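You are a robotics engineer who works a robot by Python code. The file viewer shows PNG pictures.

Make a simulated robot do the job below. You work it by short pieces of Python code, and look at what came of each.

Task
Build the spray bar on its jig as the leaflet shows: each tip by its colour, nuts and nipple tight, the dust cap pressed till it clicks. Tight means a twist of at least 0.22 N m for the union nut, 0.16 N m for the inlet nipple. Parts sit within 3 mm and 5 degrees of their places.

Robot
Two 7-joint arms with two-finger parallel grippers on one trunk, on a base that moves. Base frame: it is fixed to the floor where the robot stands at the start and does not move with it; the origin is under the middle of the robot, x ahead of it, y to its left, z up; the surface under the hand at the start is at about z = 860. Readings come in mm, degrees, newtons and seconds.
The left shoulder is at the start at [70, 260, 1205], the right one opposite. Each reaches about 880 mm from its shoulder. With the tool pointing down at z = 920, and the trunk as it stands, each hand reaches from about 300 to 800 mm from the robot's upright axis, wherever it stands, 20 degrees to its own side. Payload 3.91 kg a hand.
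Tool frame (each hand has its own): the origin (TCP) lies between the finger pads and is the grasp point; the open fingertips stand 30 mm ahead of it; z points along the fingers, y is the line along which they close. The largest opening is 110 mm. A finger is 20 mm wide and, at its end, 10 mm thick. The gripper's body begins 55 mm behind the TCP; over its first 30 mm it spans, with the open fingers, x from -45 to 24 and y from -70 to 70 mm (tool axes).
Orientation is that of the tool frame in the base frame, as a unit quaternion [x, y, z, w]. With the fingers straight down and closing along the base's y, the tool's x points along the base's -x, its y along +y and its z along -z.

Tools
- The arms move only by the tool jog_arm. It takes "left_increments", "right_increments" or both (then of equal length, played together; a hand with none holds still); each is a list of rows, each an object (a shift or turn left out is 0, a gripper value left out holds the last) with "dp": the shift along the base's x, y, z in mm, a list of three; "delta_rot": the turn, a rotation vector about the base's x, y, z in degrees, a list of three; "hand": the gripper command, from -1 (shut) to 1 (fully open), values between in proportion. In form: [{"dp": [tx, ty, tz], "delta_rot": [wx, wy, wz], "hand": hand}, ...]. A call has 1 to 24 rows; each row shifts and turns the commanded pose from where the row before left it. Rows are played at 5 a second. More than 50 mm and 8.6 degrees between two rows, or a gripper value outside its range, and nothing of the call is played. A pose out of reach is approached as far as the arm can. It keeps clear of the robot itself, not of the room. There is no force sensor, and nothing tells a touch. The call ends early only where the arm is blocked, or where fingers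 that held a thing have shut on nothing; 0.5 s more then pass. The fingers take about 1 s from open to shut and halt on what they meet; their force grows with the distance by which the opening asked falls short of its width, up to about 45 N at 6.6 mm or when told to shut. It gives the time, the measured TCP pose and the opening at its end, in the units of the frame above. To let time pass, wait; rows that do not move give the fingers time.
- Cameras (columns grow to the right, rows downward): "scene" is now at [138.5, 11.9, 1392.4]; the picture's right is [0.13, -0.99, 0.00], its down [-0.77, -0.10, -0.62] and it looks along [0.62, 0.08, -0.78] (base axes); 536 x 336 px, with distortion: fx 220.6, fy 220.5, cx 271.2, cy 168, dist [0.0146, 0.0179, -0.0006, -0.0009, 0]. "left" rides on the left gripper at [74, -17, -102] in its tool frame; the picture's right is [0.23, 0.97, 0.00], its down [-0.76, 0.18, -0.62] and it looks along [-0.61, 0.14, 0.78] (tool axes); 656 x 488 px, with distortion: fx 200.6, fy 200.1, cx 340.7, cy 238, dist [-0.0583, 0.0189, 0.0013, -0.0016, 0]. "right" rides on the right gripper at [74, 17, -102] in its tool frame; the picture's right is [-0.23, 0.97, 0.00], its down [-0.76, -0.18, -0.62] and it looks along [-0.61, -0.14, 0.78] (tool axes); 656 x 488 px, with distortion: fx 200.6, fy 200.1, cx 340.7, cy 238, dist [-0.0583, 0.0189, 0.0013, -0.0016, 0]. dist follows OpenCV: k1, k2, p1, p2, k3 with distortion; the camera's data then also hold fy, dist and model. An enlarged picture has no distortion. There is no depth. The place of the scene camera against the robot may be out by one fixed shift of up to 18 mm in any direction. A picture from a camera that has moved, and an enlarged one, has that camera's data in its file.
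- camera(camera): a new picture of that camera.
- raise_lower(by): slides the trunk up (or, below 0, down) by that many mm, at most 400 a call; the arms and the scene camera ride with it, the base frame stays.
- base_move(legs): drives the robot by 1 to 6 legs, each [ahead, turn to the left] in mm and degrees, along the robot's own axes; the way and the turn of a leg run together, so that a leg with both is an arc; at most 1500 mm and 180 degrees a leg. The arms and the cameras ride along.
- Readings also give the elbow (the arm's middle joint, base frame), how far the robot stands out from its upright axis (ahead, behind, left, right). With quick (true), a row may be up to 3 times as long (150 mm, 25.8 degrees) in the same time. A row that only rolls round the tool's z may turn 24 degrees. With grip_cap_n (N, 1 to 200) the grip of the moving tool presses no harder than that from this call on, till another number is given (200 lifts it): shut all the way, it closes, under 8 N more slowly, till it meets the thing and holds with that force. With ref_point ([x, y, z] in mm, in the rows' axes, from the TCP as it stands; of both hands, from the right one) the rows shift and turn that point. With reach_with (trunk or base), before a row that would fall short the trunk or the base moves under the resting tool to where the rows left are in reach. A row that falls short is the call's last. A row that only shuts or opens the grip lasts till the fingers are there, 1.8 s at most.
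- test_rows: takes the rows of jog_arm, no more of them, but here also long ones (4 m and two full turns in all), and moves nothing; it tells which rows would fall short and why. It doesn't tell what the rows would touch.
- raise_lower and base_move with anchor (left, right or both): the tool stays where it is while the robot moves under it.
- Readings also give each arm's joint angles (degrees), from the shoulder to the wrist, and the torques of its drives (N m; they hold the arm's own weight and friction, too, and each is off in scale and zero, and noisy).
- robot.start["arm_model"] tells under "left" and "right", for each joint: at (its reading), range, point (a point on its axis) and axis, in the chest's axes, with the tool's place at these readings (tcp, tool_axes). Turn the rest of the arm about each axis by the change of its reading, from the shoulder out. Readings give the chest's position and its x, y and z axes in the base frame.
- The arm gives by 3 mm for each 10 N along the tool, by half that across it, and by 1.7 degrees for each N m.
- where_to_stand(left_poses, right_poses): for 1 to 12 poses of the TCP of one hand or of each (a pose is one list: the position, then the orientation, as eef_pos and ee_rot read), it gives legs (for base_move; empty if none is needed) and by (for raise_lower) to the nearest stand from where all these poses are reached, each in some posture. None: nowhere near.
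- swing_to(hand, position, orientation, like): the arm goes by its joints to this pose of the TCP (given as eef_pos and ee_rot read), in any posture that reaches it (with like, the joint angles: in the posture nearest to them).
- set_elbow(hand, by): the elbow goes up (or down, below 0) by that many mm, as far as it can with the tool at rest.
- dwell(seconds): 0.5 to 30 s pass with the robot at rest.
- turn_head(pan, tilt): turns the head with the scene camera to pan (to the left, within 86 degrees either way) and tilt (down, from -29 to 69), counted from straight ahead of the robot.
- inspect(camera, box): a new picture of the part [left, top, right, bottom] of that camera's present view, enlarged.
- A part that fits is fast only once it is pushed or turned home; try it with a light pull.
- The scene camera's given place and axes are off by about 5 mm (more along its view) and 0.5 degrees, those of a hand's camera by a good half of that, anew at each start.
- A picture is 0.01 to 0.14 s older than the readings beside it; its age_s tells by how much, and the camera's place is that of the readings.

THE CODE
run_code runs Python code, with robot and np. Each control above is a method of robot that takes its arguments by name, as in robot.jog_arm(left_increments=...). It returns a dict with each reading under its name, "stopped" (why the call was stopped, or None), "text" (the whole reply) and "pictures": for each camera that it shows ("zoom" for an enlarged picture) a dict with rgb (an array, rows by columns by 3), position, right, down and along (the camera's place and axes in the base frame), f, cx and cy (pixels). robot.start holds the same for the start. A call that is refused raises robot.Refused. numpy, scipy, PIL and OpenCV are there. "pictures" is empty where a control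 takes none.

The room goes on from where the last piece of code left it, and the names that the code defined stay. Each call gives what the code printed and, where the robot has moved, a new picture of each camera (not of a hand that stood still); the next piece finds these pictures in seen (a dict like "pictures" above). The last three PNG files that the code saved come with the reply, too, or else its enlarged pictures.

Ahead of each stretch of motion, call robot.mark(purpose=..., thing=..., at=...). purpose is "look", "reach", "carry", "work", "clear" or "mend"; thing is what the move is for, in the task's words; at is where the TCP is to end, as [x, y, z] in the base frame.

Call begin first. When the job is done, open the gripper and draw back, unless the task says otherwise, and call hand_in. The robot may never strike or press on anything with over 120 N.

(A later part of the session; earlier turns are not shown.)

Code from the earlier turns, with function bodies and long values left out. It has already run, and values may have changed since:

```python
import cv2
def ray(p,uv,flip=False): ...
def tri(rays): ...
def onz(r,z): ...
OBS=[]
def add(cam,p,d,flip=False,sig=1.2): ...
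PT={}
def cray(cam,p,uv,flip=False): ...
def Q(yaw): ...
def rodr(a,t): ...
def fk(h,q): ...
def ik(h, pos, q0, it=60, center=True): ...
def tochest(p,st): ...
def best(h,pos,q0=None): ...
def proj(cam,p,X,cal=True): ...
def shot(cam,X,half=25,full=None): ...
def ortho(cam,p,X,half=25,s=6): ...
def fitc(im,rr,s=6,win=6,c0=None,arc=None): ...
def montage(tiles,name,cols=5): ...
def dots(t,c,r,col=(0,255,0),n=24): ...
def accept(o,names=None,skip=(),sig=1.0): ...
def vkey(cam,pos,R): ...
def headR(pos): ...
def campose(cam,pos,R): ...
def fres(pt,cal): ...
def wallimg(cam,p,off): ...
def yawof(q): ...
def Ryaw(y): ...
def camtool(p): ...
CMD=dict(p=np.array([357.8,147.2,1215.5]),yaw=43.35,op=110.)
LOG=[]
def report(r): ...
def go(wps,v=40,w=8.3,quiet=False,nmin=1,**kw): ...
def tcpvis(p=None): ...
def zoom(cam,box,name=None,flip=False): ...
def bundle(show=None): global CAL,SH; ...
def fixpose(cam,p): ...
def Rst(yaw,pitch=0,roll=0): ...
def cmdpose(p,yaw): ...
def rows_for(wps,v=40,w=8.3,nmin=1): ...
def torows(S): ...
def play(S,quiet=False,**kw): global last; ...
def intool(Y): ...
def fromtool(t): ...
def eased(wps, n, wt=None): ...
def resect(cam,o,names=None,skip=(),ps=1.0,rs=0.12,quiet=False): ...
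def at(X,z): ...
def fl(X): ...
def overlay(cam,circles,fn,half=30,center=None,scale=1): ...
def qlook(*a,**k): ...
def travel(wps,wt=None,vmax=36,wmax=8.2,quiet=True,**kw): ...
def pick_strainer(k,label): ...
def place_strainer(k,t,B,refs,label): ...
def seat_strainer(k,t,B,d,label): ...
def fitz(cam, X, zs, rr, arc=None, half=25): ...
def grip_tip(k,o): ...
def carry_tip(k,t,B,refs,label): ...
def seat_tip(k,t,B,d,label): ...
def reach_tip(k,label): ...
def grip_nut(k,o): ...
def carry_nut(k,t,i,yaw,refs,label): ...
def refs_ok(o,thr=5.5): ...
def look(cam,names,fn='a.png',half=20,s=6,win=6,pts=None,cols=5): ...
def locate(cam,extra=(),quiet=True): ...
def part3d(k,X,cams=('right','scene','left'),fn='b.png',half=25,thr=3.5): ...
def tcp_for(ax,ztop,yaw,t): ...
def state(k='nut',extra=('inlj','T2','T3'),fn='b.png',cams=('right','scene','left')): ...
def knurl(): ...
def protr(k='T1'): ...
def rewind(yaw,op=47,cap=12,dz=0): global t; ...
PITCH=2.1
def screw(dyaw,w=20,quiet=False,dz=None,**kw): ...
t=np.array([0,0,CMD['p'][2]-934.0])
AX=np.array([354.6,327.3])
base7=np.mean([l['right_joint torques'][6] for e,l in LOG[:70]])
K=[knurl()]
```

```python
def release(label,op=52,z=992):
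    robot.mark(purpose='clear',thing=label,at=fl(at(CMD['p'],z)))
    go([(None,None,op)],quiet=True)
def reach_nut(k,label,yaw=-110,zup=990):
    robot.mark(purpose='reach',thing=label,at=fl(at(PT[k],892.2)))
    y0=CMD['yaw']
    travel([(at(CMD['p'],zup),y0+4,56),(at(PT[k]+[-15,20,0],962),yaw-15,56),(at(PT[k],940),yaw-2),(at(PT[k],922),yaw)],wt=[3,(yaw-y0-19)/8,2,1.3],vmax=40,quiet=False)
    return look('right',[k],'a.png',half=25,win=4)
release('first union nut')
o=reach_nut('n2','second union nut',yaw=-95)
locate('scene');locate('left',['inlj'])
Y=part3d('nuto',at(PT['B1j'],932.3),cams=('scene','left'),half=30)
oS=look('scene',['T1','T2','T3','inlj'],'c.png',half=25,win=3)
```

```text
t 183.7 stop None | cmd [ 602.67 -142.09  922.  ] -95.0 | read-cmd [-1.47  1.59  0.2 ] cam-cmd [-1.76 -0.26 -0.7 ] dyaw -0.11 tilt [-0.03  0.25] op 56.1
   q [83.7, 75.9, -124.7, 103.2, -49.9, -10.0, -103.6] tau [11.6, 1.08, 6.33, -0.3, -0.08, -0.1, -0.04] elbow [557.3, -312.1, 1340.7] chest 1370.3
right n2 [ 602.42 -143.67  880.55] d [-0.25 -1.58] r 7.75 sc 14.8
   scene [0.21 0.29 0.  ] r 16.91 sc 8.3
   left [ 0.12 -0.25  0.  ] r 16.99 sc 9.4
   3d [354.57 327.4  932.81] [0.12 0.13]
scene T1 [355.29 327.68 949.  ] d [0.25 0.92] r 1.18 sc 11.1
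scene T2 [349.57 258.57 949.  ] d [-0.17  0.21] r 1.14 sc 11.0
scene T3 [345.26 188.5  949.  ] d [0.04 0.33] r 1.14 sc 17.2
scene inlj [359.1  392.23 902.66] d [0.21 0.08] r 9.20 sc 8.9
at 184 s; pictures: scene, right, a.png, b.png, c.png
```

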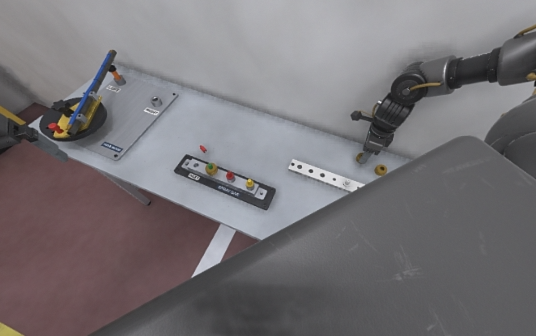

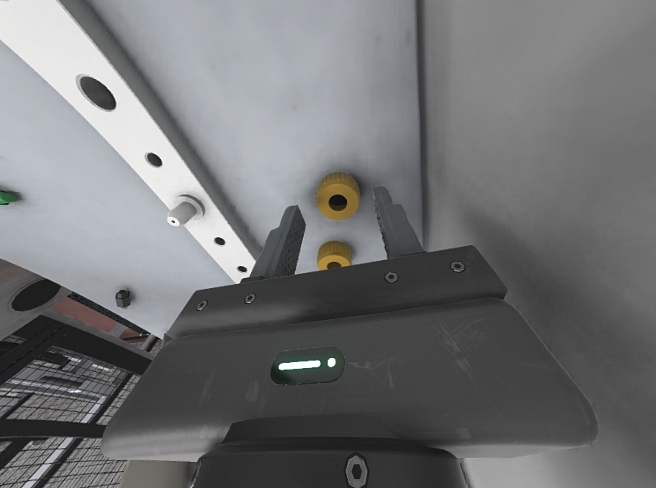

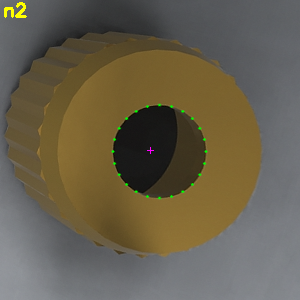

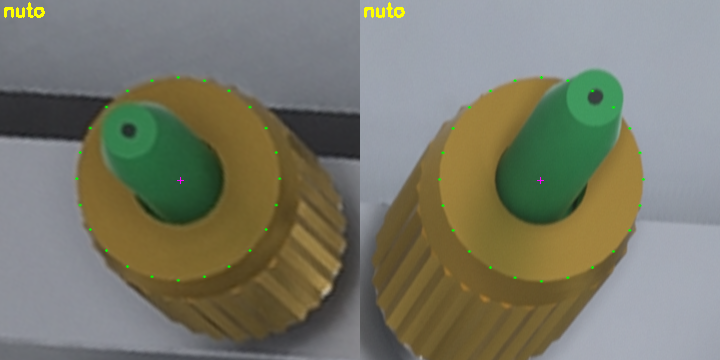

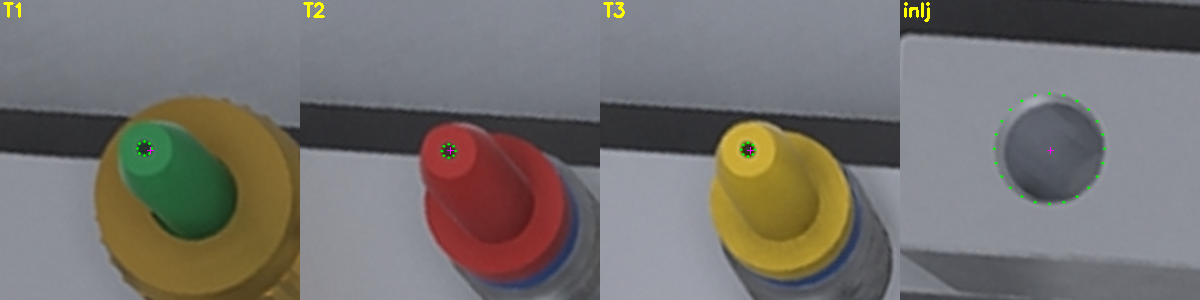

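```python
for i in (1,2,3): PT['T%d'%i]=oS['T%d'%i]['Y']
t=grip_nut('n2',o)
o=carry_nut('n2',t,2,28,['T1','T3'],'second union nut over the red tip')
tp=locate('right',['inlj','T1','T3','scl']);locate('scene')
Y=part3d('nut',fromtool(t)+tp-CMD['p'],cams=('right','scene'))
Y2=part3d('nuto',fromtool(t)+tp-CMD['p'],cams=('right','scene'),fn='c.png')
print(intool(Y-(tp-CMD['p'])),intool(Y2-(tp-CMD['p'])))
```

```text
right n2 [ 603.05 -142.17  880.55] d [ 0.38 -0.08] r 7.75 sc 14.0
36.3
right n2 [ 602.34 -142.21  880.55] d [-0.33 -0.12] r 7.71 sc 13.1
[-0.15 -0.32 11.65]
t 191.1 stop None | cmd [350.15 257.74 985.  ] 28.0 | read-cmd [0.65 0.96 0.5 ] cam-cmd [ 0.41  0.57 -0.55] dyaw -0.17 tilt [-0.29 -0.23] op 36.5
   q [89.8, 9.1, -116.2, 99.6, -64.1, -4.2, -161.1] tau [23.36, -0.13, 7.65, -0.92, -0.01, 0.09, -0.08] elbow [490.4, 101.2, 1357.6] chest 1370.6
right n2 [350.35 257.61 973.35] d [-0.08  0.08] r 7.75 sc 8.7
right T1 [354.13 327.6  949.  ] d [-1.17 -0.08] r 1.27 sc 11.7
right T3 [344.43 188.71 949.  ] d [-0.83  0.21] r 1.23 sc 19.9
[-0.12 -0.21 11.65]
refs ['ps', 'pb', 'j1', 'j2', 'j3', 'j4', 'inlj', 'T1', 'T3', 'scl'] tcp-cmd [ 1.08 -0.06 -0.24] dyaw -0.21 tilt [-0.2  -0.16]
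   right [-0.04 -0.04  0.  ] r 7.72 sc 8.9
   scene [0.17 0.33 0.  ] r 7.68 sc 7.1
   3d [350.74 257.15 974.66] [0.24 0.24]
   right [-0.04 -0.04  0.  ] r 16.91 sc 9.2
   scene [0.08 0.38 0.  ] r 16.95 sc 7.5
   3d [350.55 257.1  974.91] [0.23 0.23]
[ 0.68 -0.24 10.1 ] [ 0.87 -0.19  9.84]
at 191 s; pictures: scene, right, a.png, b.png, c.png
```

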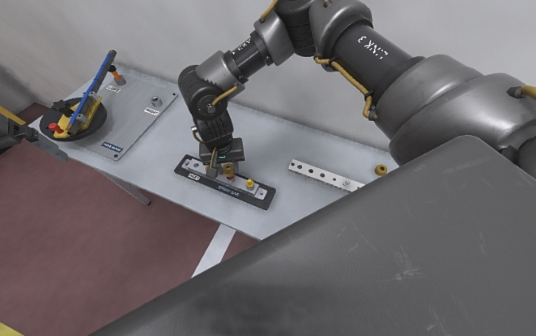

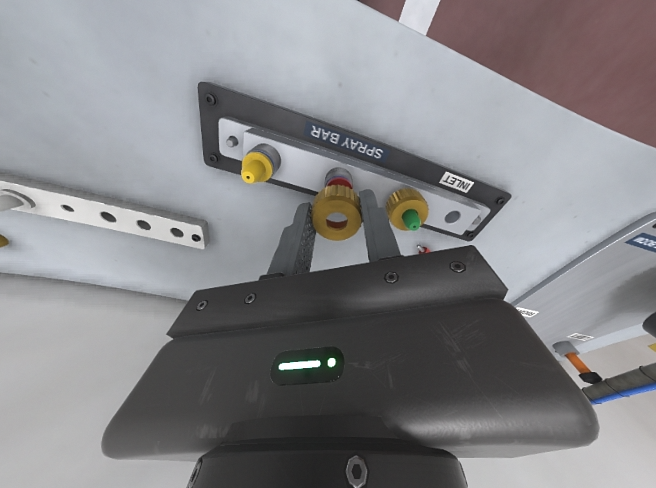

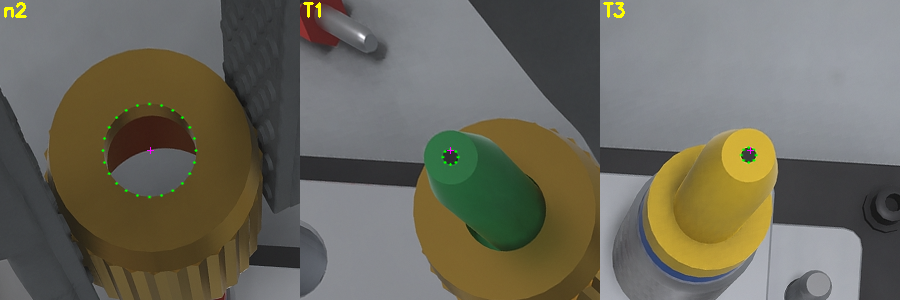

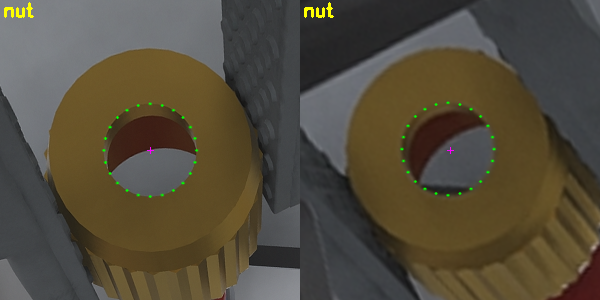

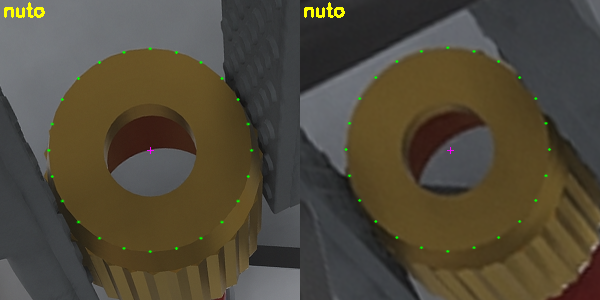

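```python
CMD['p']=tp;t=np.array([0.,0.,11.65]);AX=np.array([350.0,257.9])
def tq(): return last['right_joint torques'][6]-base7
def rewind(yaw,op=47,cap=25,dz=0):
    go([(np.r_[AX,CMD['p'][2]+dz],None,op),(None,),(None,yaw)],w=23.5,quiet=True)
    go([(None,None,0)],quiet=True,grip_cap_n=cap);print('op',last['right_opening'],'j7',last['right_joint angles'][6])
def rundown(i,y0,y1,label,refs):
    T_='T%d'%i
    go([(tcp_for(AX,969,CMD['yaw'],t),),(tcp_for(AX,946,CMD['yaw'],t),),(tcp_for(AX,937.8,CMD['yaw'],t),)],v=[5,7,3])
    tp=locate('right',refs);protr(T_);assert tp[2]-CMD['p'][2]<2.5
    robot.mark(purpose='work',thing=label,at=fl(np.r_[AX,944]))
    screw(CMD['yaw']-y1,w=15);protr(T_);assert abs(tq())<.18
    for s_ in range(2):
        rewind(y0,dz=0.9 if s_==0 else 0);tp=locate('right',refs);protr(T_)
        screw(y0-y1);protr(T_);assert abs(tq())<.18
rundown(2,28,-300,'screw the second union nut tight',['inlj','T1','T3'])
```

```text
t 193.0 stop None | cmd [350.   257.9  949.45] 28.0 | read-cmd [0.   0.   0.95] cam-cmd [-0.41  0.57  0.65] dyaw -0.24 tilt [-0.23 -0.31] op 36.4
   q [86.0, 8.0, -118.1, 95.6, -61.8, -6.4, -163.7] tau [21.87, -0.54, 7.23, -0.41, 0.2, -0.15, -0.05] elbow [484.9, 106.1, 1331.1] chest 1370.6
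refs ['ps', 'j1', 'j2', 'j3', 'j4', 'inlj', 'T3'] tcp-cmd [ 0.08 -0.11  0.18] dyaw -0.19 tilt [-0.04 -0.11]
   tip stands out 9.59 nut in tool [-0.25 -0.51 11.65] r 16.91
t 197.8 stop None | cmd [350.   257.9  947.71] -300.0 | read-cmd [-1.    0.4   0.99] cam-cmd [-0.89 -0.21  1.24] dyaw -0.20 tilt [-0.   -0.35] op 36.5
   q [79.3, 10.5, -106.9, 93.7, -72.0, -11.4, 160.3] tau [22.61, -1.08, 7.98, -0.26, -0.03, -0.26, -0.09] elbow [492.5, 91.9, 1290.9] chest 1370.1
   tip stands out 11.84 nut in tool [-0.19 -0.32 11.65] r 16.91
op 36.4 j7 -158.5
refs ['ps', 'j1', 'j2', 'j3', 'j4', 'inlj', 'T3'] tcp-cmd [ 0.19  0.22 -0.12] dyaw -0.08 tilt [-0.04 -0.01]
   tip stands out 11.36 nut in tool [ 0.23 -0.07 11.65] r 16.82
t 206.7 stop None | cmd [350.   257.9  946.92] -300.0 | read-cmd [-1.    0.3  -0.12] cam-cmd [-1.49  0.9  -1.64] dyaw -0.06 tilt [-0.04 -0.07] op 36.4
   q [79.0, 10.7, -106.7, 93.8, -72.0, -12.0, 160.0] tau [22.75, -1.82, 8.24, 0.91, 0.28, 0.4, -0.1] elbow [493.5, 89.1, 1291.4] chest 1369.6
   tip stands out 13.69 nut in tool [ 0.4  -0.23 11.65] r 16.82
op 36.4 j7 -159.8
refs ['ps', 'j1', 'j2', 'j3', 'j4', 'inlj', 'T3'] tcp-cmd [-0.32  0.05  0.65] dyaw 0.10 tilt [-0.05 -0.1 ]
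   tip stands out 13.15 nut in tool [ 0.26  0.04 11.65] r 16.78
t 215.4 stop None | cmd [350.   257.9  945.23] -300.0 | read-cmd [-1.    0.2   0.47] cam-cmd [-1.51 -0.2   0.68] dyaw 0.14 tilt [-0.34 -0.4 ] op 36.5
   q [79.1, 10.7, -107.2, 93.5, -71.5, -11.4, 159.6] tau [23.08, -1.1, 8.03, -0.24, 0.26, -0.4, -0.05] elbow [489.8, 91.9, 1289.3] chest 1370.2
   tip stands out 15.26 nut in tool [ 0.49  0.01 11.65] r 16.74
at 215 s; pictures: scene, right, 1091_zoom.png, 1095_zoom.png, 1097_zoom.png
```

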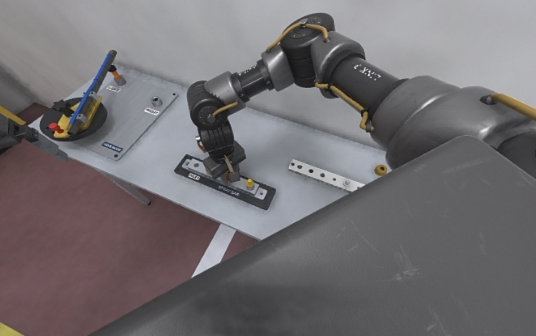

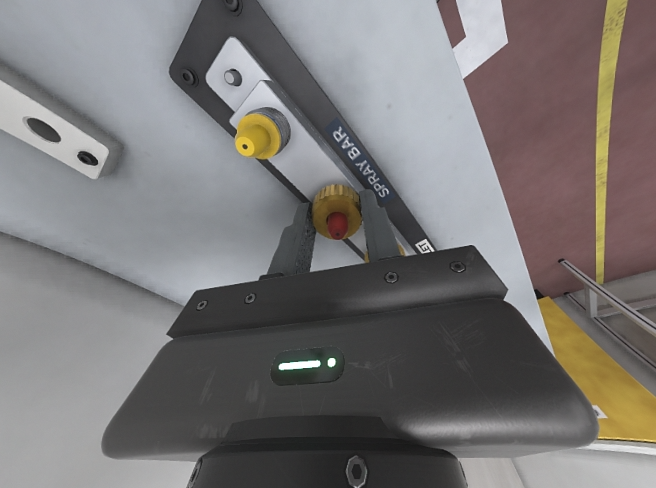

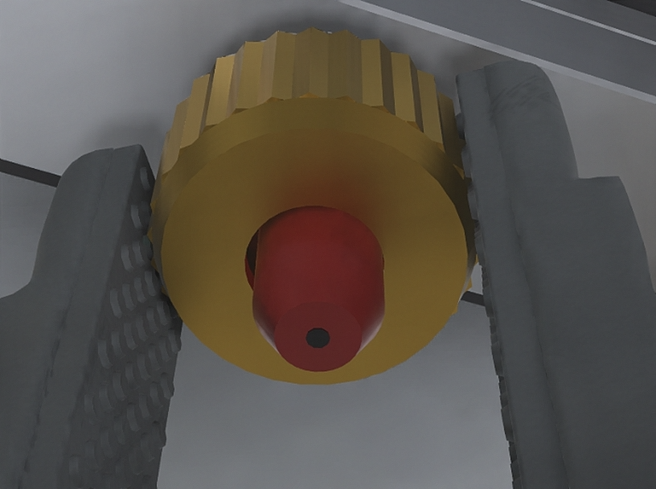

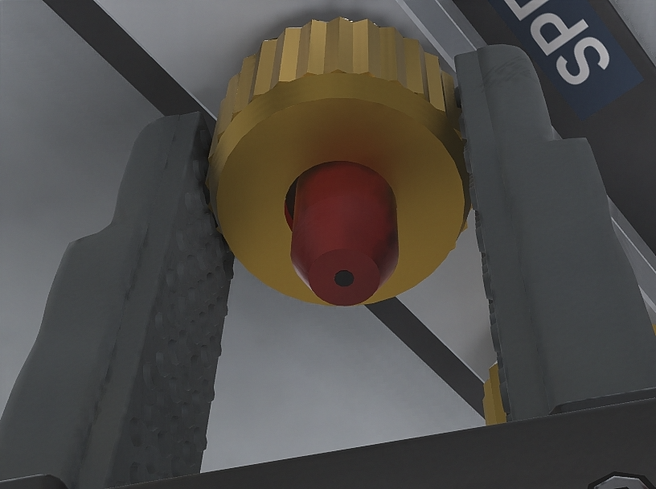

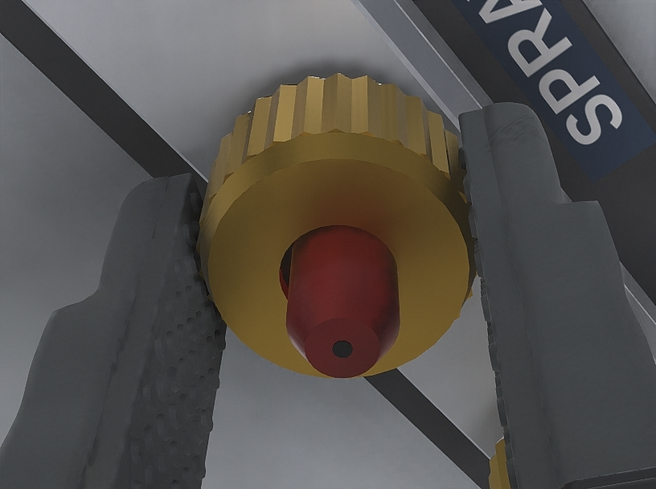

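```python
def stepinfo(): print('%.0f'%CMD['yaw'],'j7',last['right_joint angles'][6],'tq %.2f'%tq(),'op',last['right_opening'],'lag %.2f'%((yawof(last['right_ee_rot'])-CMD['yaw']+180)%360-180))
def finish(T_,y0,first,ymin,cap=22):
    rewind(y0,cap=cap,dz=-0.5);K=[knurl()]
    screw(first,w=18,quiet=True);stepinfo();K.append(knurl())
    while tq()<0.15 and CMD['yaw']-18>ymin:
        screw(18,w=9,quiet=True);stepinfo();K.append(knurl())
    protr(T_);montage(K,'c.png',1)
finish('T2',-15,108,-285)
```

```text
op 37.6 j7 -117.9
-123 j7 -16.0 tq 0.12 op 37.6 lag -0.03
-141 j7 0.7 tq 0.36 op 37.1 lag 0.52
   tip stands out 16.04 nut in tool [ 0.61 -0.09 11.65] r 16.78
at 223 s; pictures: scene, right, c.png
```

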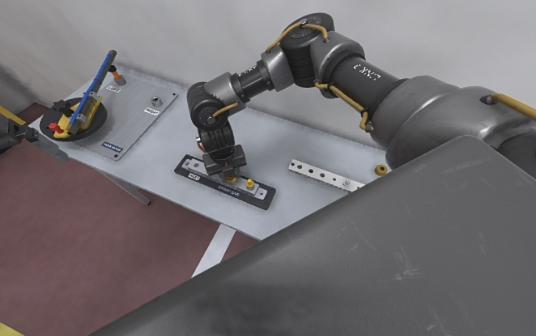

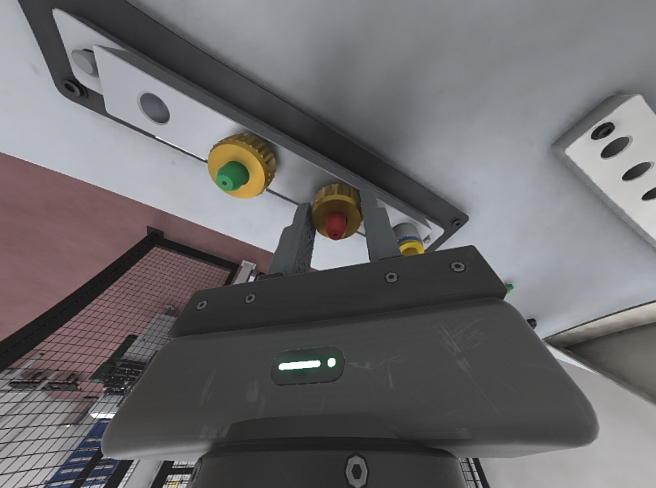

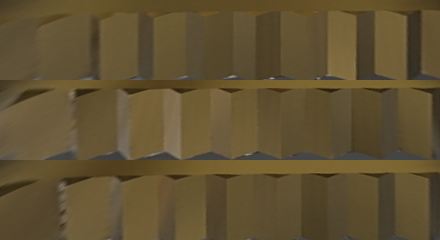

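```python
def snug(target=0.42,cap=34,step=2.5,n=6):
    for j in range(n):
        screw(step,quiet=True,grip_cap_n=cap);stepinfo()
        if tq()>=target: return True
    return False
ok=snug();assert ok
release('second union nut')
def reach_nut(k,label,yaw=-110,zup=990):
    robot.mark(purpose='reach',thing=label,at=fl(at(PT[k],892.2)))
    y0=CMD['yaw'];dy=yaw-y0;u=PT[k]-CMD['p'];u[2]=0;u/=np.linalg.norm(u)
    travel([(at(CMD['p'],zup-8),y0+.05*dy,56),(at(CMD['p']+u*30,zup+10),y0+.12*dy,56),(at(PT[k]-u*25,962),y0+.9*dy,56),(at(PT[k],940),y0+.98*dy),(at(PT[k],922),yaw)],wt=[2,1.3,max(12,abs(dy)*.78/8),1.6,1.1],vmax=40,quiet=False)
    return look('right',[k],'a.png',half=25,win=4)
o=reach_nut('n3','third union nut',yaw=-80)
locate('scene')
oS=look('scene',['T1','T2','T3','inlj','nuto'],'c.png',half=25,win=3,pts=dict(nuto=at(PT['B2j'],932.8)))
```

```text
-144 j7 2.8 tq 0.48 op 36.8 lag 0.84
t 228.5 stop None | cmd [ 574.33 -212.08  922.  ] -80.0 | read-cmd [-0.43  0.58  0.1 ] cam-cmd [-1.96 -1.19  0.41] dyaw 0.13 tilt [-0.06  0.38] op 55.6
   q [78.6, 87.0, -122.3, 108.1, -47.5, -12.8, -126.6] tau [6.74, 3.87, 5.98, 0.69, 0.15, -0.19, -0.13] elbow [516.6, -378.1, 1345.1] chest 1371.3
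right n3 [ 574.62 -213.12  880.53] d [ 0.29 -1.04] r 7.71 sc 13.6
scene T1 [355.46 327.47 949.  ] d [ 0.17 -0.21] r 1.14 sc 11.3
scene T2 [349.65 258.24 949.  ] d [ 0.08 -0.33] r 1.10 sc 10.9
scene T3 [345.18 188.37 949.  ] d [-0.08 -0.12] r 1.18 sc 17.5
scene inlj [359.31 392.06 902.66] d [ 0.42 -0.08] r 9.20 sc 8.8
scene nuto [350.11 257.74 932.8 ] d [-0.04  0.  ] r 16.91 sc 9.1
at 228 s; pictures: scene, right, a.png, c.png
```

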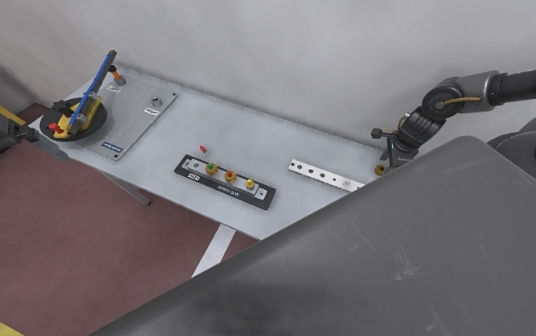

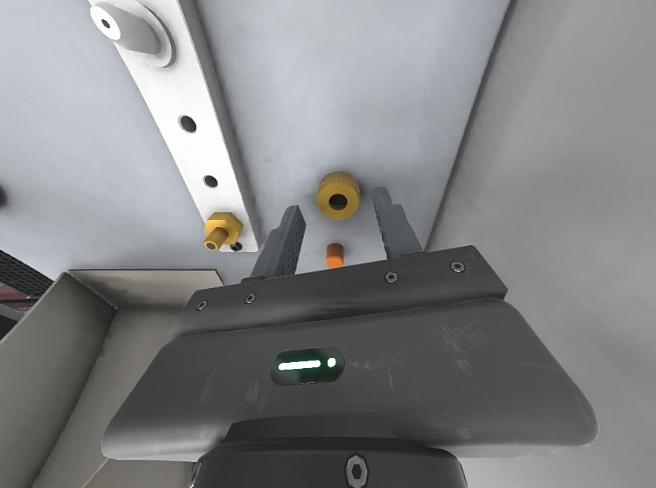

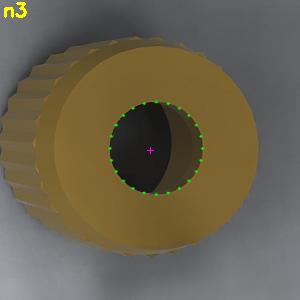

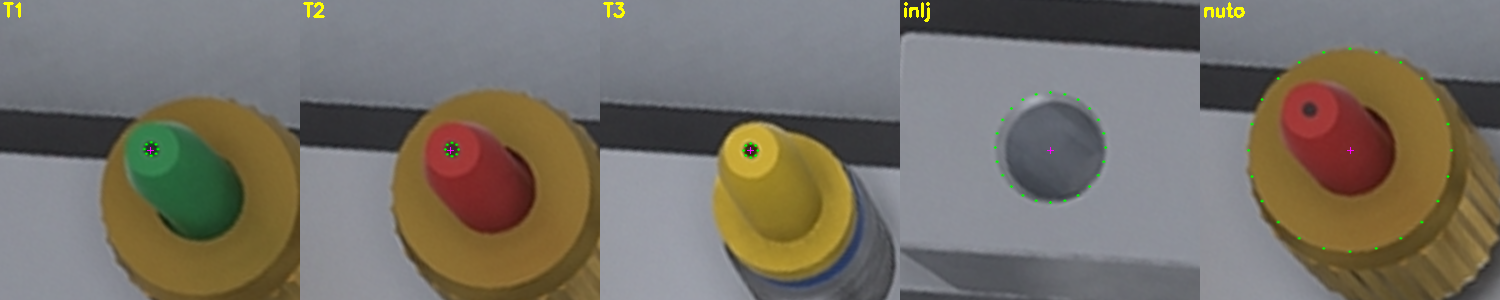

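```python
for i in (1,2,3): PT['T%d'%i]=oS['T%d'%i]['Y']
o2=look('right',['cap','nip','white'],'b.png',half=25,win=4);o2['n3']=o['n3']
accept(o2,refs_ok(o2));bundle(['cap','nip','n3'])
t=grip_nut('n3',qlook('right',['n3'],None,half=25,win=4) if False else o)
o=carry_nut('n3',t,3,36,['T1','T2'],'third union nut over the yellow tip')
tp=locate('right',['inlj','T1','T2','scl']);locate('scene')
Y=part3d('nut',fromtool(t)+tp-CMD['p'],cams=('right','scene'),fn='c.png')
```

```text
right cap [ 566.08 -286.26  878.27] d [-0.67 -2.38] r 8.08 sc 7.1
right nip [ 469.53 -232.79  905.32] d [ 0.33 -0.88] r 3.67 sc 16.5
right white [ 478.43 -107.45  898.48] d [ 1.08 -1.12] r 1.22 sc 22.0
cost 38.1 n 467 right [ 3.    0.32 -4.04  0.05 -0.14  0.25] +- [0.32 0.31 0.51 0.08 0.08 0.07]
cap [ 566.04 -284.02  879.52] [0.64 0.67 0.77]
n3 [ 574.43 -212.34  880.5 ] [0.56 0.56 0.72]
nip [ 469.27 -232.19  905.33] [0.53 0.54 0.69]
right n3 [ 574.6  -212.22  880.5 ] d [0.17 0.12] r 7.71 sc 12.6
37.5
right n3 [ 574.18 -212.22  880.5 ] d [-0.25  0.12] r 7.71 sc 12.6
[ 0.17 -0.22 11.7 ]
t 235.6 stop None | cmd [345.62 188.03 985.  ] 36.0 | read-cmd [-0.62 -0.23  0.2 ] cam-cmd [-1.22  1.04  0.59] dyaw 0.07 tilt [-0.35  0.03] op 37.5
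   q [87.7, 16.8, -113.7, 115.0, -68.2, -11.9, -162.6] tau [21.45, -0.13, 7.4, 0.37, 0.2, -0.15, 0.0] elbow [520.7, 63.2, 1342.0] chest 1368.6
right n3 [345.62 187.75 973.3 ] d [0. 0.] r 7.67 sc 8.4
right T1 [359.71 328.02 949.  ] d [4.25 0.54] r 1.27 sc 4.4
right T2 [349.77 257.07 949.  ] d [ 0.12 -1.17] r 1.23 sc 13.6
[ 0.17 -0.22 11.7 ]
refs ['ps', 'j1', 'j2', 'j4', 'T2', 'scl'] tcp-cmd [-0.51  0.56  0.11] dyaw -0.01 tilt [-0.24  0.01]
   right [-0.08  0.04  0.  ] r 7.72 sc 8.5
   scene [0.38 0.29 0.  ] r 7.85 sc 5.1
   3d [344.66 188.15 974.55] [0.3 0.3]
at 236 s; pictures: scene, right, b.png, a.png, c.png
```

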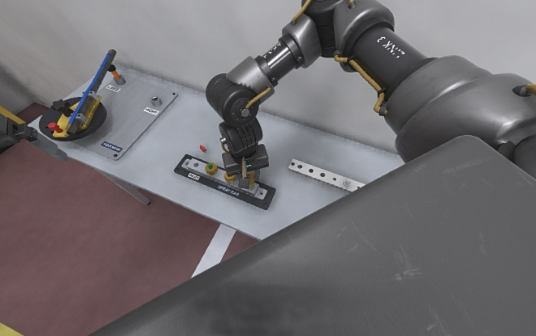

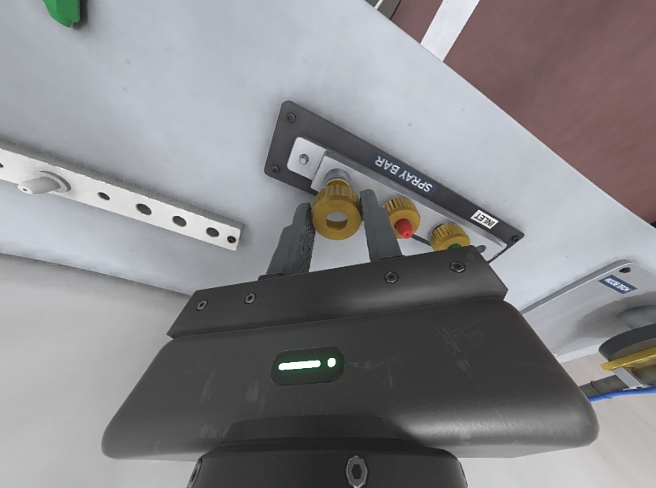

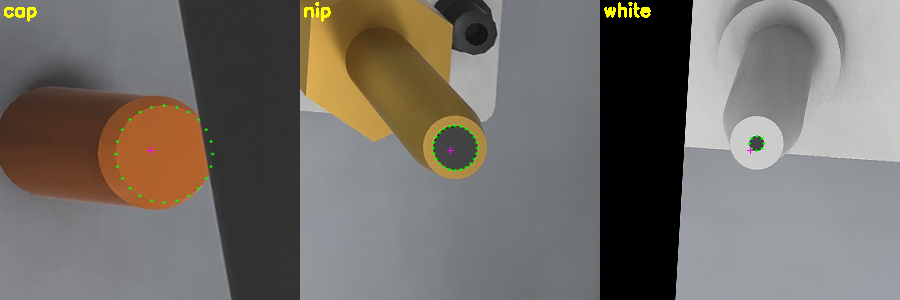

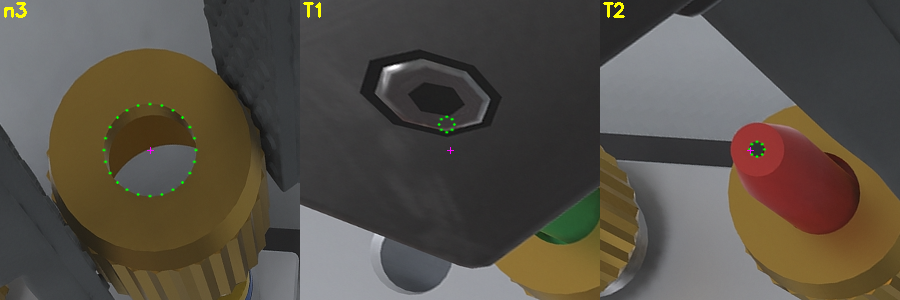

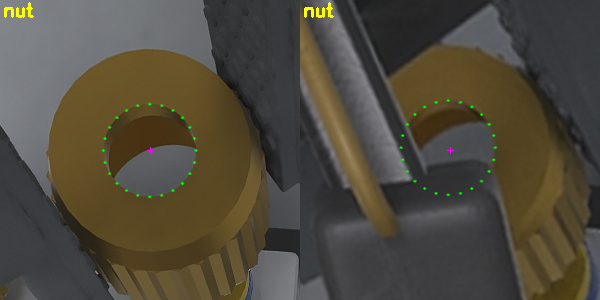

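```python
OBS[:]=[o_ for o_ in OBS if not(o_['name']=='cap' and o_['pos'][2]<1100)]
CMD['p']=tp;t=np.array([0.,0.,11.7]);AX=np.array([345.45,188.1])
rundown(3,36,-290,'screw the third union nut tight',['T1','T2','scl'])
finish('T3',-10,90,-280)
```

```text
t 237.7 stop None | cmd [345.45 188.1  949.5 ] 36.0 | read-cmd [-0.45 -0.5   0.6 ] cam-cmd [-2.18  1.21  1.09] dyaw 0.03 tilt [-0.38 -0.1 ] op 37.5
   q [83.6, 16.3, -115.5, 110.8, -66.0, -15.0, -166.2] tau [20.86, -0.12, 7.33, 0.52, 0.22, -0.1, -0.02] elbow [519.8, 65.9, 1316.4] chest 1368.6
refs ['ps', 'j1', 'j2', 'j4', 'scl'] tcp-cmd [ 0.06 -0.03  0.24] dyaw -0.05 tilt [-0.06  0.05]
   tip stands out 9.73 nut in tool [ 0.02 -0.24 11.7 ] r 16.87
t 242.5 stop None | cmd [345.45 188.1  947.77] -290.0 | read-cmd [-0.85  1.    1.33] cam-cmd [-0.72  0.35  1.45] dyaw -0.09 tilt [-0.31 -0.23] op 37.5
   q [79.3, 17.6, -109.4, 109.7, -71.8, -16.8, 158.3] tau [20.95, -0.11, 7.21, 0.15, -0.06, -0.24, -0.05] elbow [521.3, 53.9, 1291.5] chest 1370.7
   tip stands out 11.75 nut in tool [ 0.26 -0.14 11.7 ] r 16.87
op 37.1 j7 -162.9
refs ['ps', 'j1', 'j2', 'j4', 'scl'] tcp-cmd [0.24 0.35 0.62] dyaw 0.16 tilt [-0.04  0.03]
   tip stands out 11.43 nut in tool [ 0.27 -0.01 11.7 ] r 16.82
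t 251.4 stop None | cmd [345.45 188.1  946.99] -290.0 | read-cmd [-0.45  1.3   1.11] cam-cmd [-0.87  0.47  0.92] dyaw 0.03 tilt [-0.1 -0.1] op 37.1
   q [80.3, 17.3, -111.3, 109.9, -70.1, -16.7, 158.6] tau [20.56, -0.32, 6.88, 0.3, -0.13, -0.26, -0.11] elbow [519.5, 56.6, 1298.5] chest 1370.8
   tip stands out 13.51 nut in tool [ 1.15 -0.02 11.7 ] r 16.70
op 37.1 j7 -163.1
refs ['ps', 'j1', 'j2', 'j4', 'scl'] tcp-cmd [ 0.1  -0.14  0.38] dyaw 0.16 tilt [ 0.01 -0.1 ]
   tip stands out 13.17 nut in tool [ 0.28 -0.31 11.7 ] r 16.78
t 260.3 stop None | cmd [345.45 188.1  945.32] -290.0 | read-cmd [-0.35 -0.1   0.78] cam-cmd [-1.5   0.22  0.33] dyaw -0.02 tilt [-0.09 -0.44] op 36.9
   q [79.4, 17.3, -110.4, 109.3, -71.1, -16.9, 158.2] tau [20.86, -0.07, 7.94, 0.81, 0.25, -0.14, -0.12] elbow [517.4, 54.1, 1292.3] chest 1369.6
   tip stands out 15.13 nut in tool [ 0.62 -0.   11.7 ] r 16.74
op 37.3 j7 -117.7
-100 j7 -30.0 tq 0.15 op 37.5 lag -0.07
-118 j7 -12.5 tq 0.22 op 37.5 lag 0.26
   tip stands out 16.03 nut in tool [ 0.16 -0.13 11.7 ] r 16.78
at 267 s; pictures: scene, right, c.png
```

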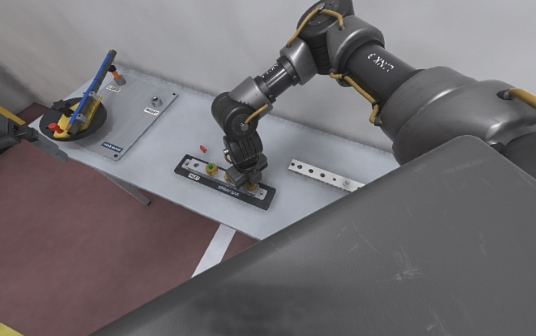

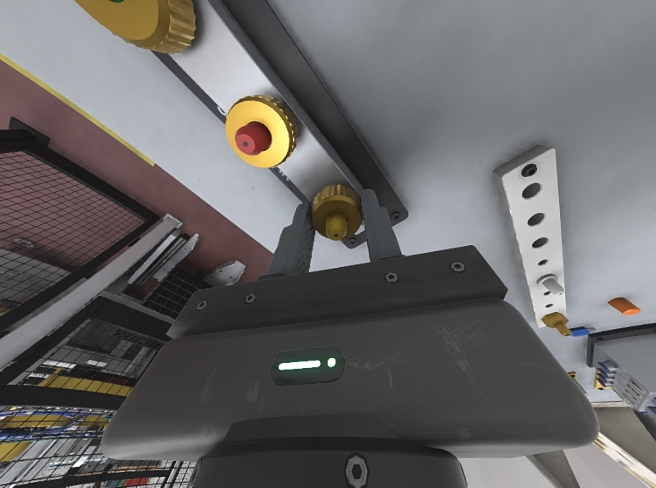

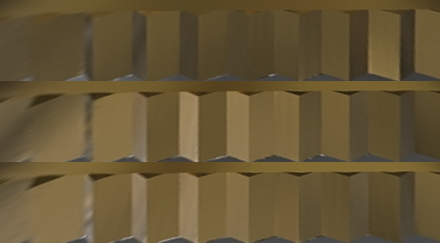

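```python
K=[knurl()]
ok=snug(step=3.5,n=8);print(ok);K.append(knurl());montage(K,'c.png',1);protr('T3');
```

```text
-122 j7 -9.5 tq 0.35 op 37.0 lag 0.48
-125 j7 -6.0 tq 0.28 op 37.0 lag 0.54
-128 j7 -2.4 tq 0.25 op 37.0 lag 0.55
-132 j7 0.9 tq 0.22 op 37.1 lag 0.31
-136 j7 4.6 tq -0.10 op 36.8 lag 0.17
-139 j7 8.1 tq 0.09 op 36.0 lag 0.47
-142 j7 10.9 tq 0.61 op 36.1 lag 0.93
True
   tip stands out 16.16 nut in tool [ 1.91  0.05 11.7 ] r 16.62
at 273 s; pictures: scene, right, c.png
```

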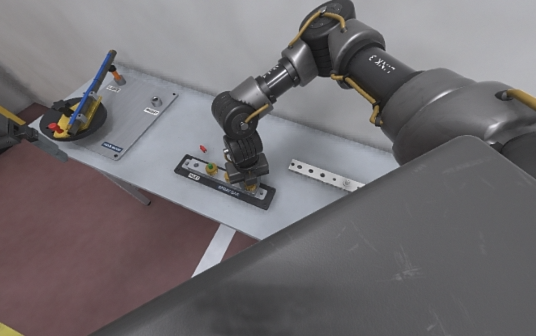

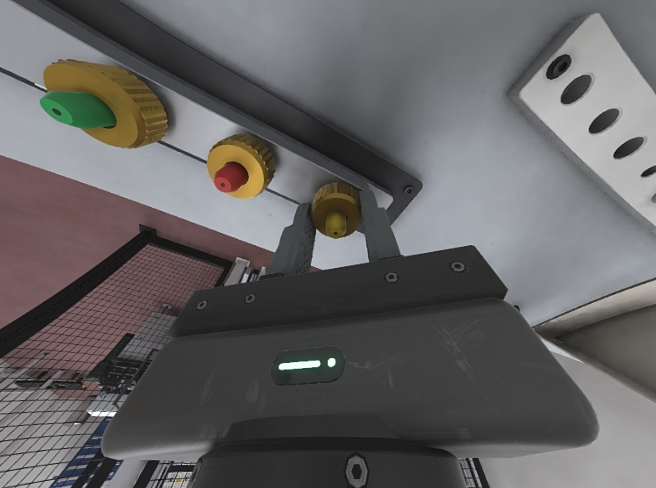

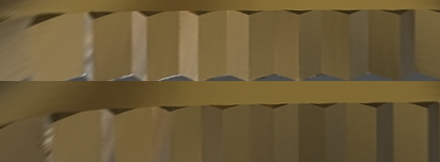

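```python
release('third union nut')
robot.mark(purpose='reach',thing='inlet nipple',at=fl(at(PT['nip'],906.2)))
y0=CMD['yaw'];yaw=-63.9;dy=yaw-y0;u=PT['nip']-CMD['p'];u[2]=0;u/=np.linalg.norm(u)
travel([(at(CMD['p'],982),y0+.05*dy,52),(at(CMD['p']+u*30,1000),y0+.12*dy),(at(PT['nip']-u*20,972),y0+.92*dy,44),(at(PT['nip'],955),y0+.99*dy),(at(PT['nip'],942),yaw)],wt=[2,1.3,11,1.3,.9],vmax=40,quiet=False)
o=look('right',['nip','scr','white','cap'],'a.png',half=25,win=4)
locate('scene')
oS=look('scene',['T1','T2','T3','inlj','nuto'],'c.png',half=25,win=3,pts=dict(nuto=at(PT['B3j'],932.8)))
locate('left');oL=look('left',['inlj'],None)
tp=resect('right',o,('nip','white'))
p=shot('right',at(PT['nip'],886),25)
tl=[]
for z in (875,886):
    im=ortho('right',p,at(PT['nip'],z),25,10);cv2.drawMarker(im,(250,250),(255,0,255),cv2.MARKER_CROSS,9)
    for a in np.radians(np.arange(6)*60-3.9): cv2.circle(im,(int(249.5-158*np.sin(a)),int(249.5-158*np.cos(a))),2,(0,255,0),-1)
    tl.append(im)
montage(tl,'b.png')
```

```text
t 278.1 stop None | cmd [ 469.27 -232.19  942.  ] -63.9 | read-cmd [-0.87 -0.21  1.4 ] cam-cmd [ 0.04 -1.1   2.13] dyaw -0.09 tilt [-0.2  -0.07] op 43.2
   q [75.0, 95.4, -123.2, 128.4, -48.3, -26.2, -136.3] tau [3.88, 4.11, 5.1, 2.18, -0.02, -0.14, 0.02] elbow [478.5, -419.1, 1355.0] chest 1370.2
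right nip [ 468.56 -230.85  905.33] d [-0.71  1.33] r 3.55 sc 12.2
right scr [ 467.15 -256.76  877.95] d [-0.5   1.38] r 2.27 sc 7.2
right cap [ 564.54 -281.73  879.52] d [-1.5   2.29] r 7.83 sc 6.2
scene T1 [355.42 327.52 949.  ] d [-0.04  0.04] r 1.14 sc 10.9
scene T2 [349.65 258.28 949.  ] d [0.   0.04] r 1.14 sc 11.0
scene T3 [345.14 188.33 949.  ] d [-0.04 -0.04] r 1.14 sc 17.3
scene inlj [359.25 392.09 902.6 ] d [ 0.38 -0.08] r 9.20 sc 8.9
scene nuto [345.53 188.24 932.8 ] d [-0.08  0.21] r 16.95 sc 9.9
left inlj [359.16 392.05 902.6 ] d [ 0.29 -0.12] r 9.24 sc 10.6
view [ 0.34  1.09  0.18 -0.04  0.01  0.  ] res mm [0.02 0.06]
tcp-cmd [ 0.6  -0.93  0.6 ] dyaw 0.01 tilt [ 0.02 -0.04]
at 278 s; pictures: scene, right, a.png, c.png, b.png
```

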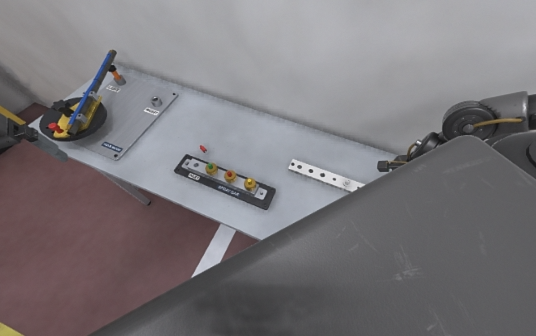

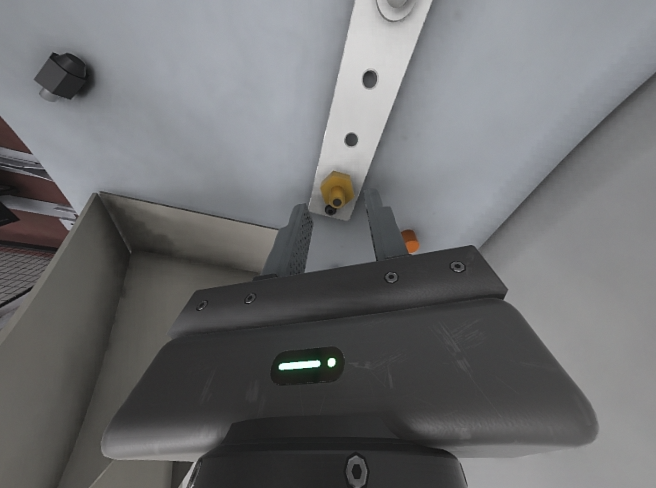

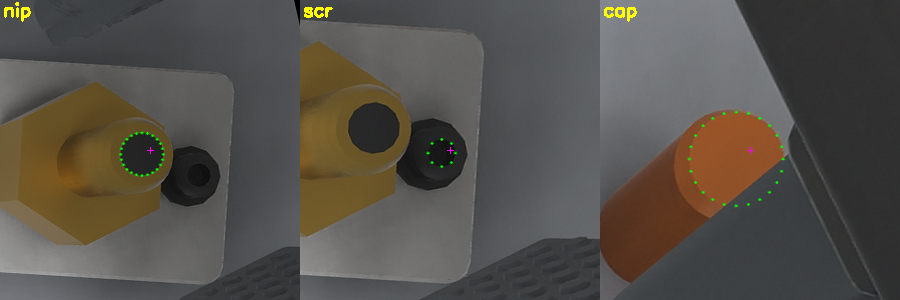

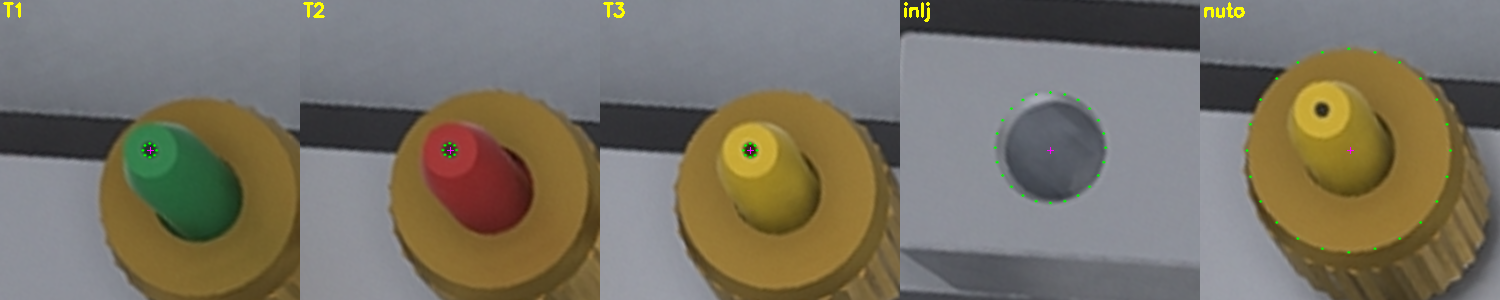

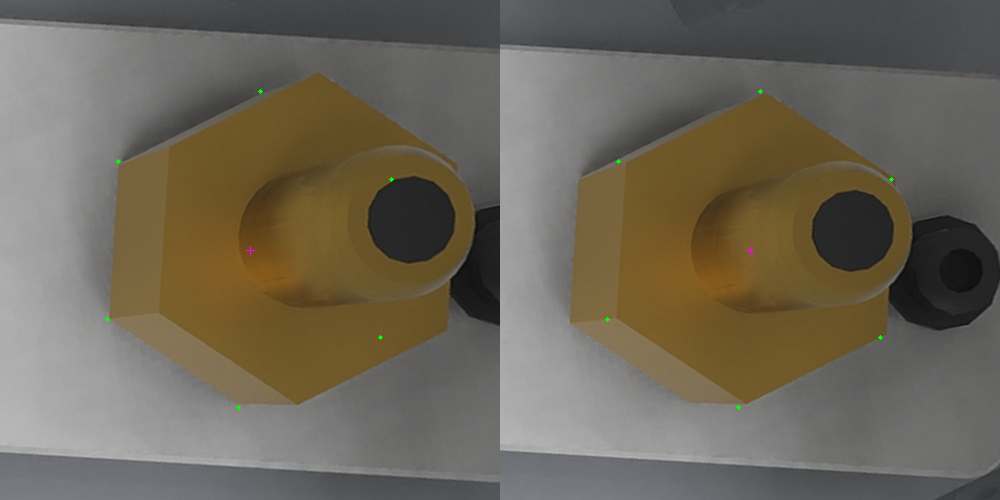

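```python
for i in (1,2,3): PT['T%d'%i]=oS['T%d'%i]['Y']
PT['inlj'][:2]=[359.1,392.1]
CMD['p']=CMD['p']+[0.3,-0.8,1.2]
go([(at(PT['nip'],912),None,38)],v=10)
o=look('right',['nip'],'a.png',half=25,win=3);d=o['nip']['Y']-PT['nip'];d[2]=0;assert np.linalg.norm(d)<2
CMD['p']=CMD['p']-d
go([(at(PT['nip'],906.7),)],v=6,quiet=True)
go([(None,None,0),(None,)],grip_cap_n=35);assert 25<last['right_opening']<29
o=look('right',['nip'],'a.png',half=25,win=3);t=intool(o['nip']['Y']);print(t)
B=PT['inlj']
robot.mark(purpose='carry',thing='inlet nipple into the inlet',at=fl(at(B,940)))
go([(at(CMD['p'],916),)],v=5,quiet=True)
o=look('right',['nip'],'a.png',half=25,win=3,pts=dict(nip=fromtool(t)));t2=intool(o['nip']['Y']);print(t2);assert np.linalg.norm(t2-t)<.7
u=B-CMD['p'];u[2]=0;u/=np.linalg.norm(u);y0=CMD['yaw'];yaw=10;dy=yaw-y0
travel([(at(CMD['p'],935),y0),(at(CMD['p']+u*30,975),y0+.08*dy),(at(B+[65,-150,0],1000),y0+.72*dy),(at(B+[10,-6,0],998),y0+.97*dy),(at(B,985),yaw),(at(B,958),yaw)],wt=[1.2,1.6,12,4.5,1,1.4],vmax=40,quiet=False)
o=look('right',['nip','inlj'],'a.png',half=25,win=3,pts=dict(nip=fromtool(t)));t2=intool(o['nip']['Y']);print(t2)
tp=locate('right',['T1','T2','T3']);locate('scene');locate('left')
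Y=part3d('nip',fromtool(t)+tp-CMD['p'])
off=tp-CMD['p']
cs=[(fromtool(t)+off,3.6),(fromtool(t+[0,0,30.1])+off,13.7),(fromtool(t+[0,0,42])+off,7.5),(PT['inlj'],9.3)]
montage([overlay(c,cs,None,scale=2,center=at(B,915)) for c in ('scene','left')],'c.png')
```

```text
t 279.4 stop None | cmd [ 469.27 -232.19  912.  ] -63.9 | read-cmd [-0.97  1.49 -0.6 ] cam-cmd [ 0.2  -0.06 -0.02] dyaw -0.11 tilt [-0.1   0.07] op 39.1
   q [70.9, 90.8, -127.3, 124.2, -38.8, -27.5, -138.9] tau [3.86, 5.05, 3.97, 1.61, 0.1, 0.01, -0.09] elbow [496.3, -401.7, 1344.4] chest 1370.2
right nip [ 469.1  -232.94  905.33] d [-0.17 -0.75] r 3.59 sc 12.2
t 281.6 stop None | cmd [ 469.27 -232.19  906.7 ] -63.9 | read-cmd [-0.87  0.69  0.7 ] cam-cmd [ 0.31 -1.35 -0.18] dyaw -0.09 tilt [-0.23  0.01] op 25.8
   q [69.9, 90.0, -127.9, 123.2, -36.9, -27.5, -139.5] tau [4.2, 6.16, 3.92, 1.62, 0.05, 0.02, -0.1] elbow [501.2, -396.9, 1344.3] chest 1370.2
right nip [ 469.06 -232.85  905.33] d [-0.21 -0.67] r 3.63 sc 11.1
[-0.51 -0.48  1.37]
right nip [ 469.06 -232.89  914.63] d [ 0.   -0.04] r 3.63 sc 11.9
[-0.54 -0.5   1.37]
t 287.3 stop None | cmd [359.1 392.1 958. ] 10.0 | read-cmd [-0.6  1.3  1.1] cam-cmd [-1.01  1.48 -0.75] dyaw -0.00 tilt [-0.13 -0.29] op 25.8
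   q [85.0, -10.2, -120.4, 55.2, -62.5, 12.4, -163.0] tau [25.88, -0.69, 6.14, -2.69, 0.09, -0.14, -0.01] elbow [391.9, 179.0, 1324.2] chest 1372.0
right nip [359.6  391.71 956.63] d [-0.08  0.  ] r 3.63 sc 11.7
right inlj [358.98 391.81 902.6 ] d [-0.12 -0.29] r 9.20 sc 5.2
[-0.42 -0.47  1.37]
refs ['pb', 'j2', 'j3', 'j4', 'T1', 'T2', 'T3'] tcp-cmd [-0.4   0.18  1.7 ] dyaw -0.09 tilt [-0.05 -0.11]
   right [-0.12  0.    0.  ] r 3.63 sc 11.5
   scene [-0.21  0.46  0.  ] r 3.55 sc 9.5
   left [-0.29  0.21  0.  ] r 3.59 sc 12.6
   3d [358.9  392.06 958.64] [0.14 0.09 0.2 ]
at 287 s; pictures: scene, right, a.png, b.png, c.png
```

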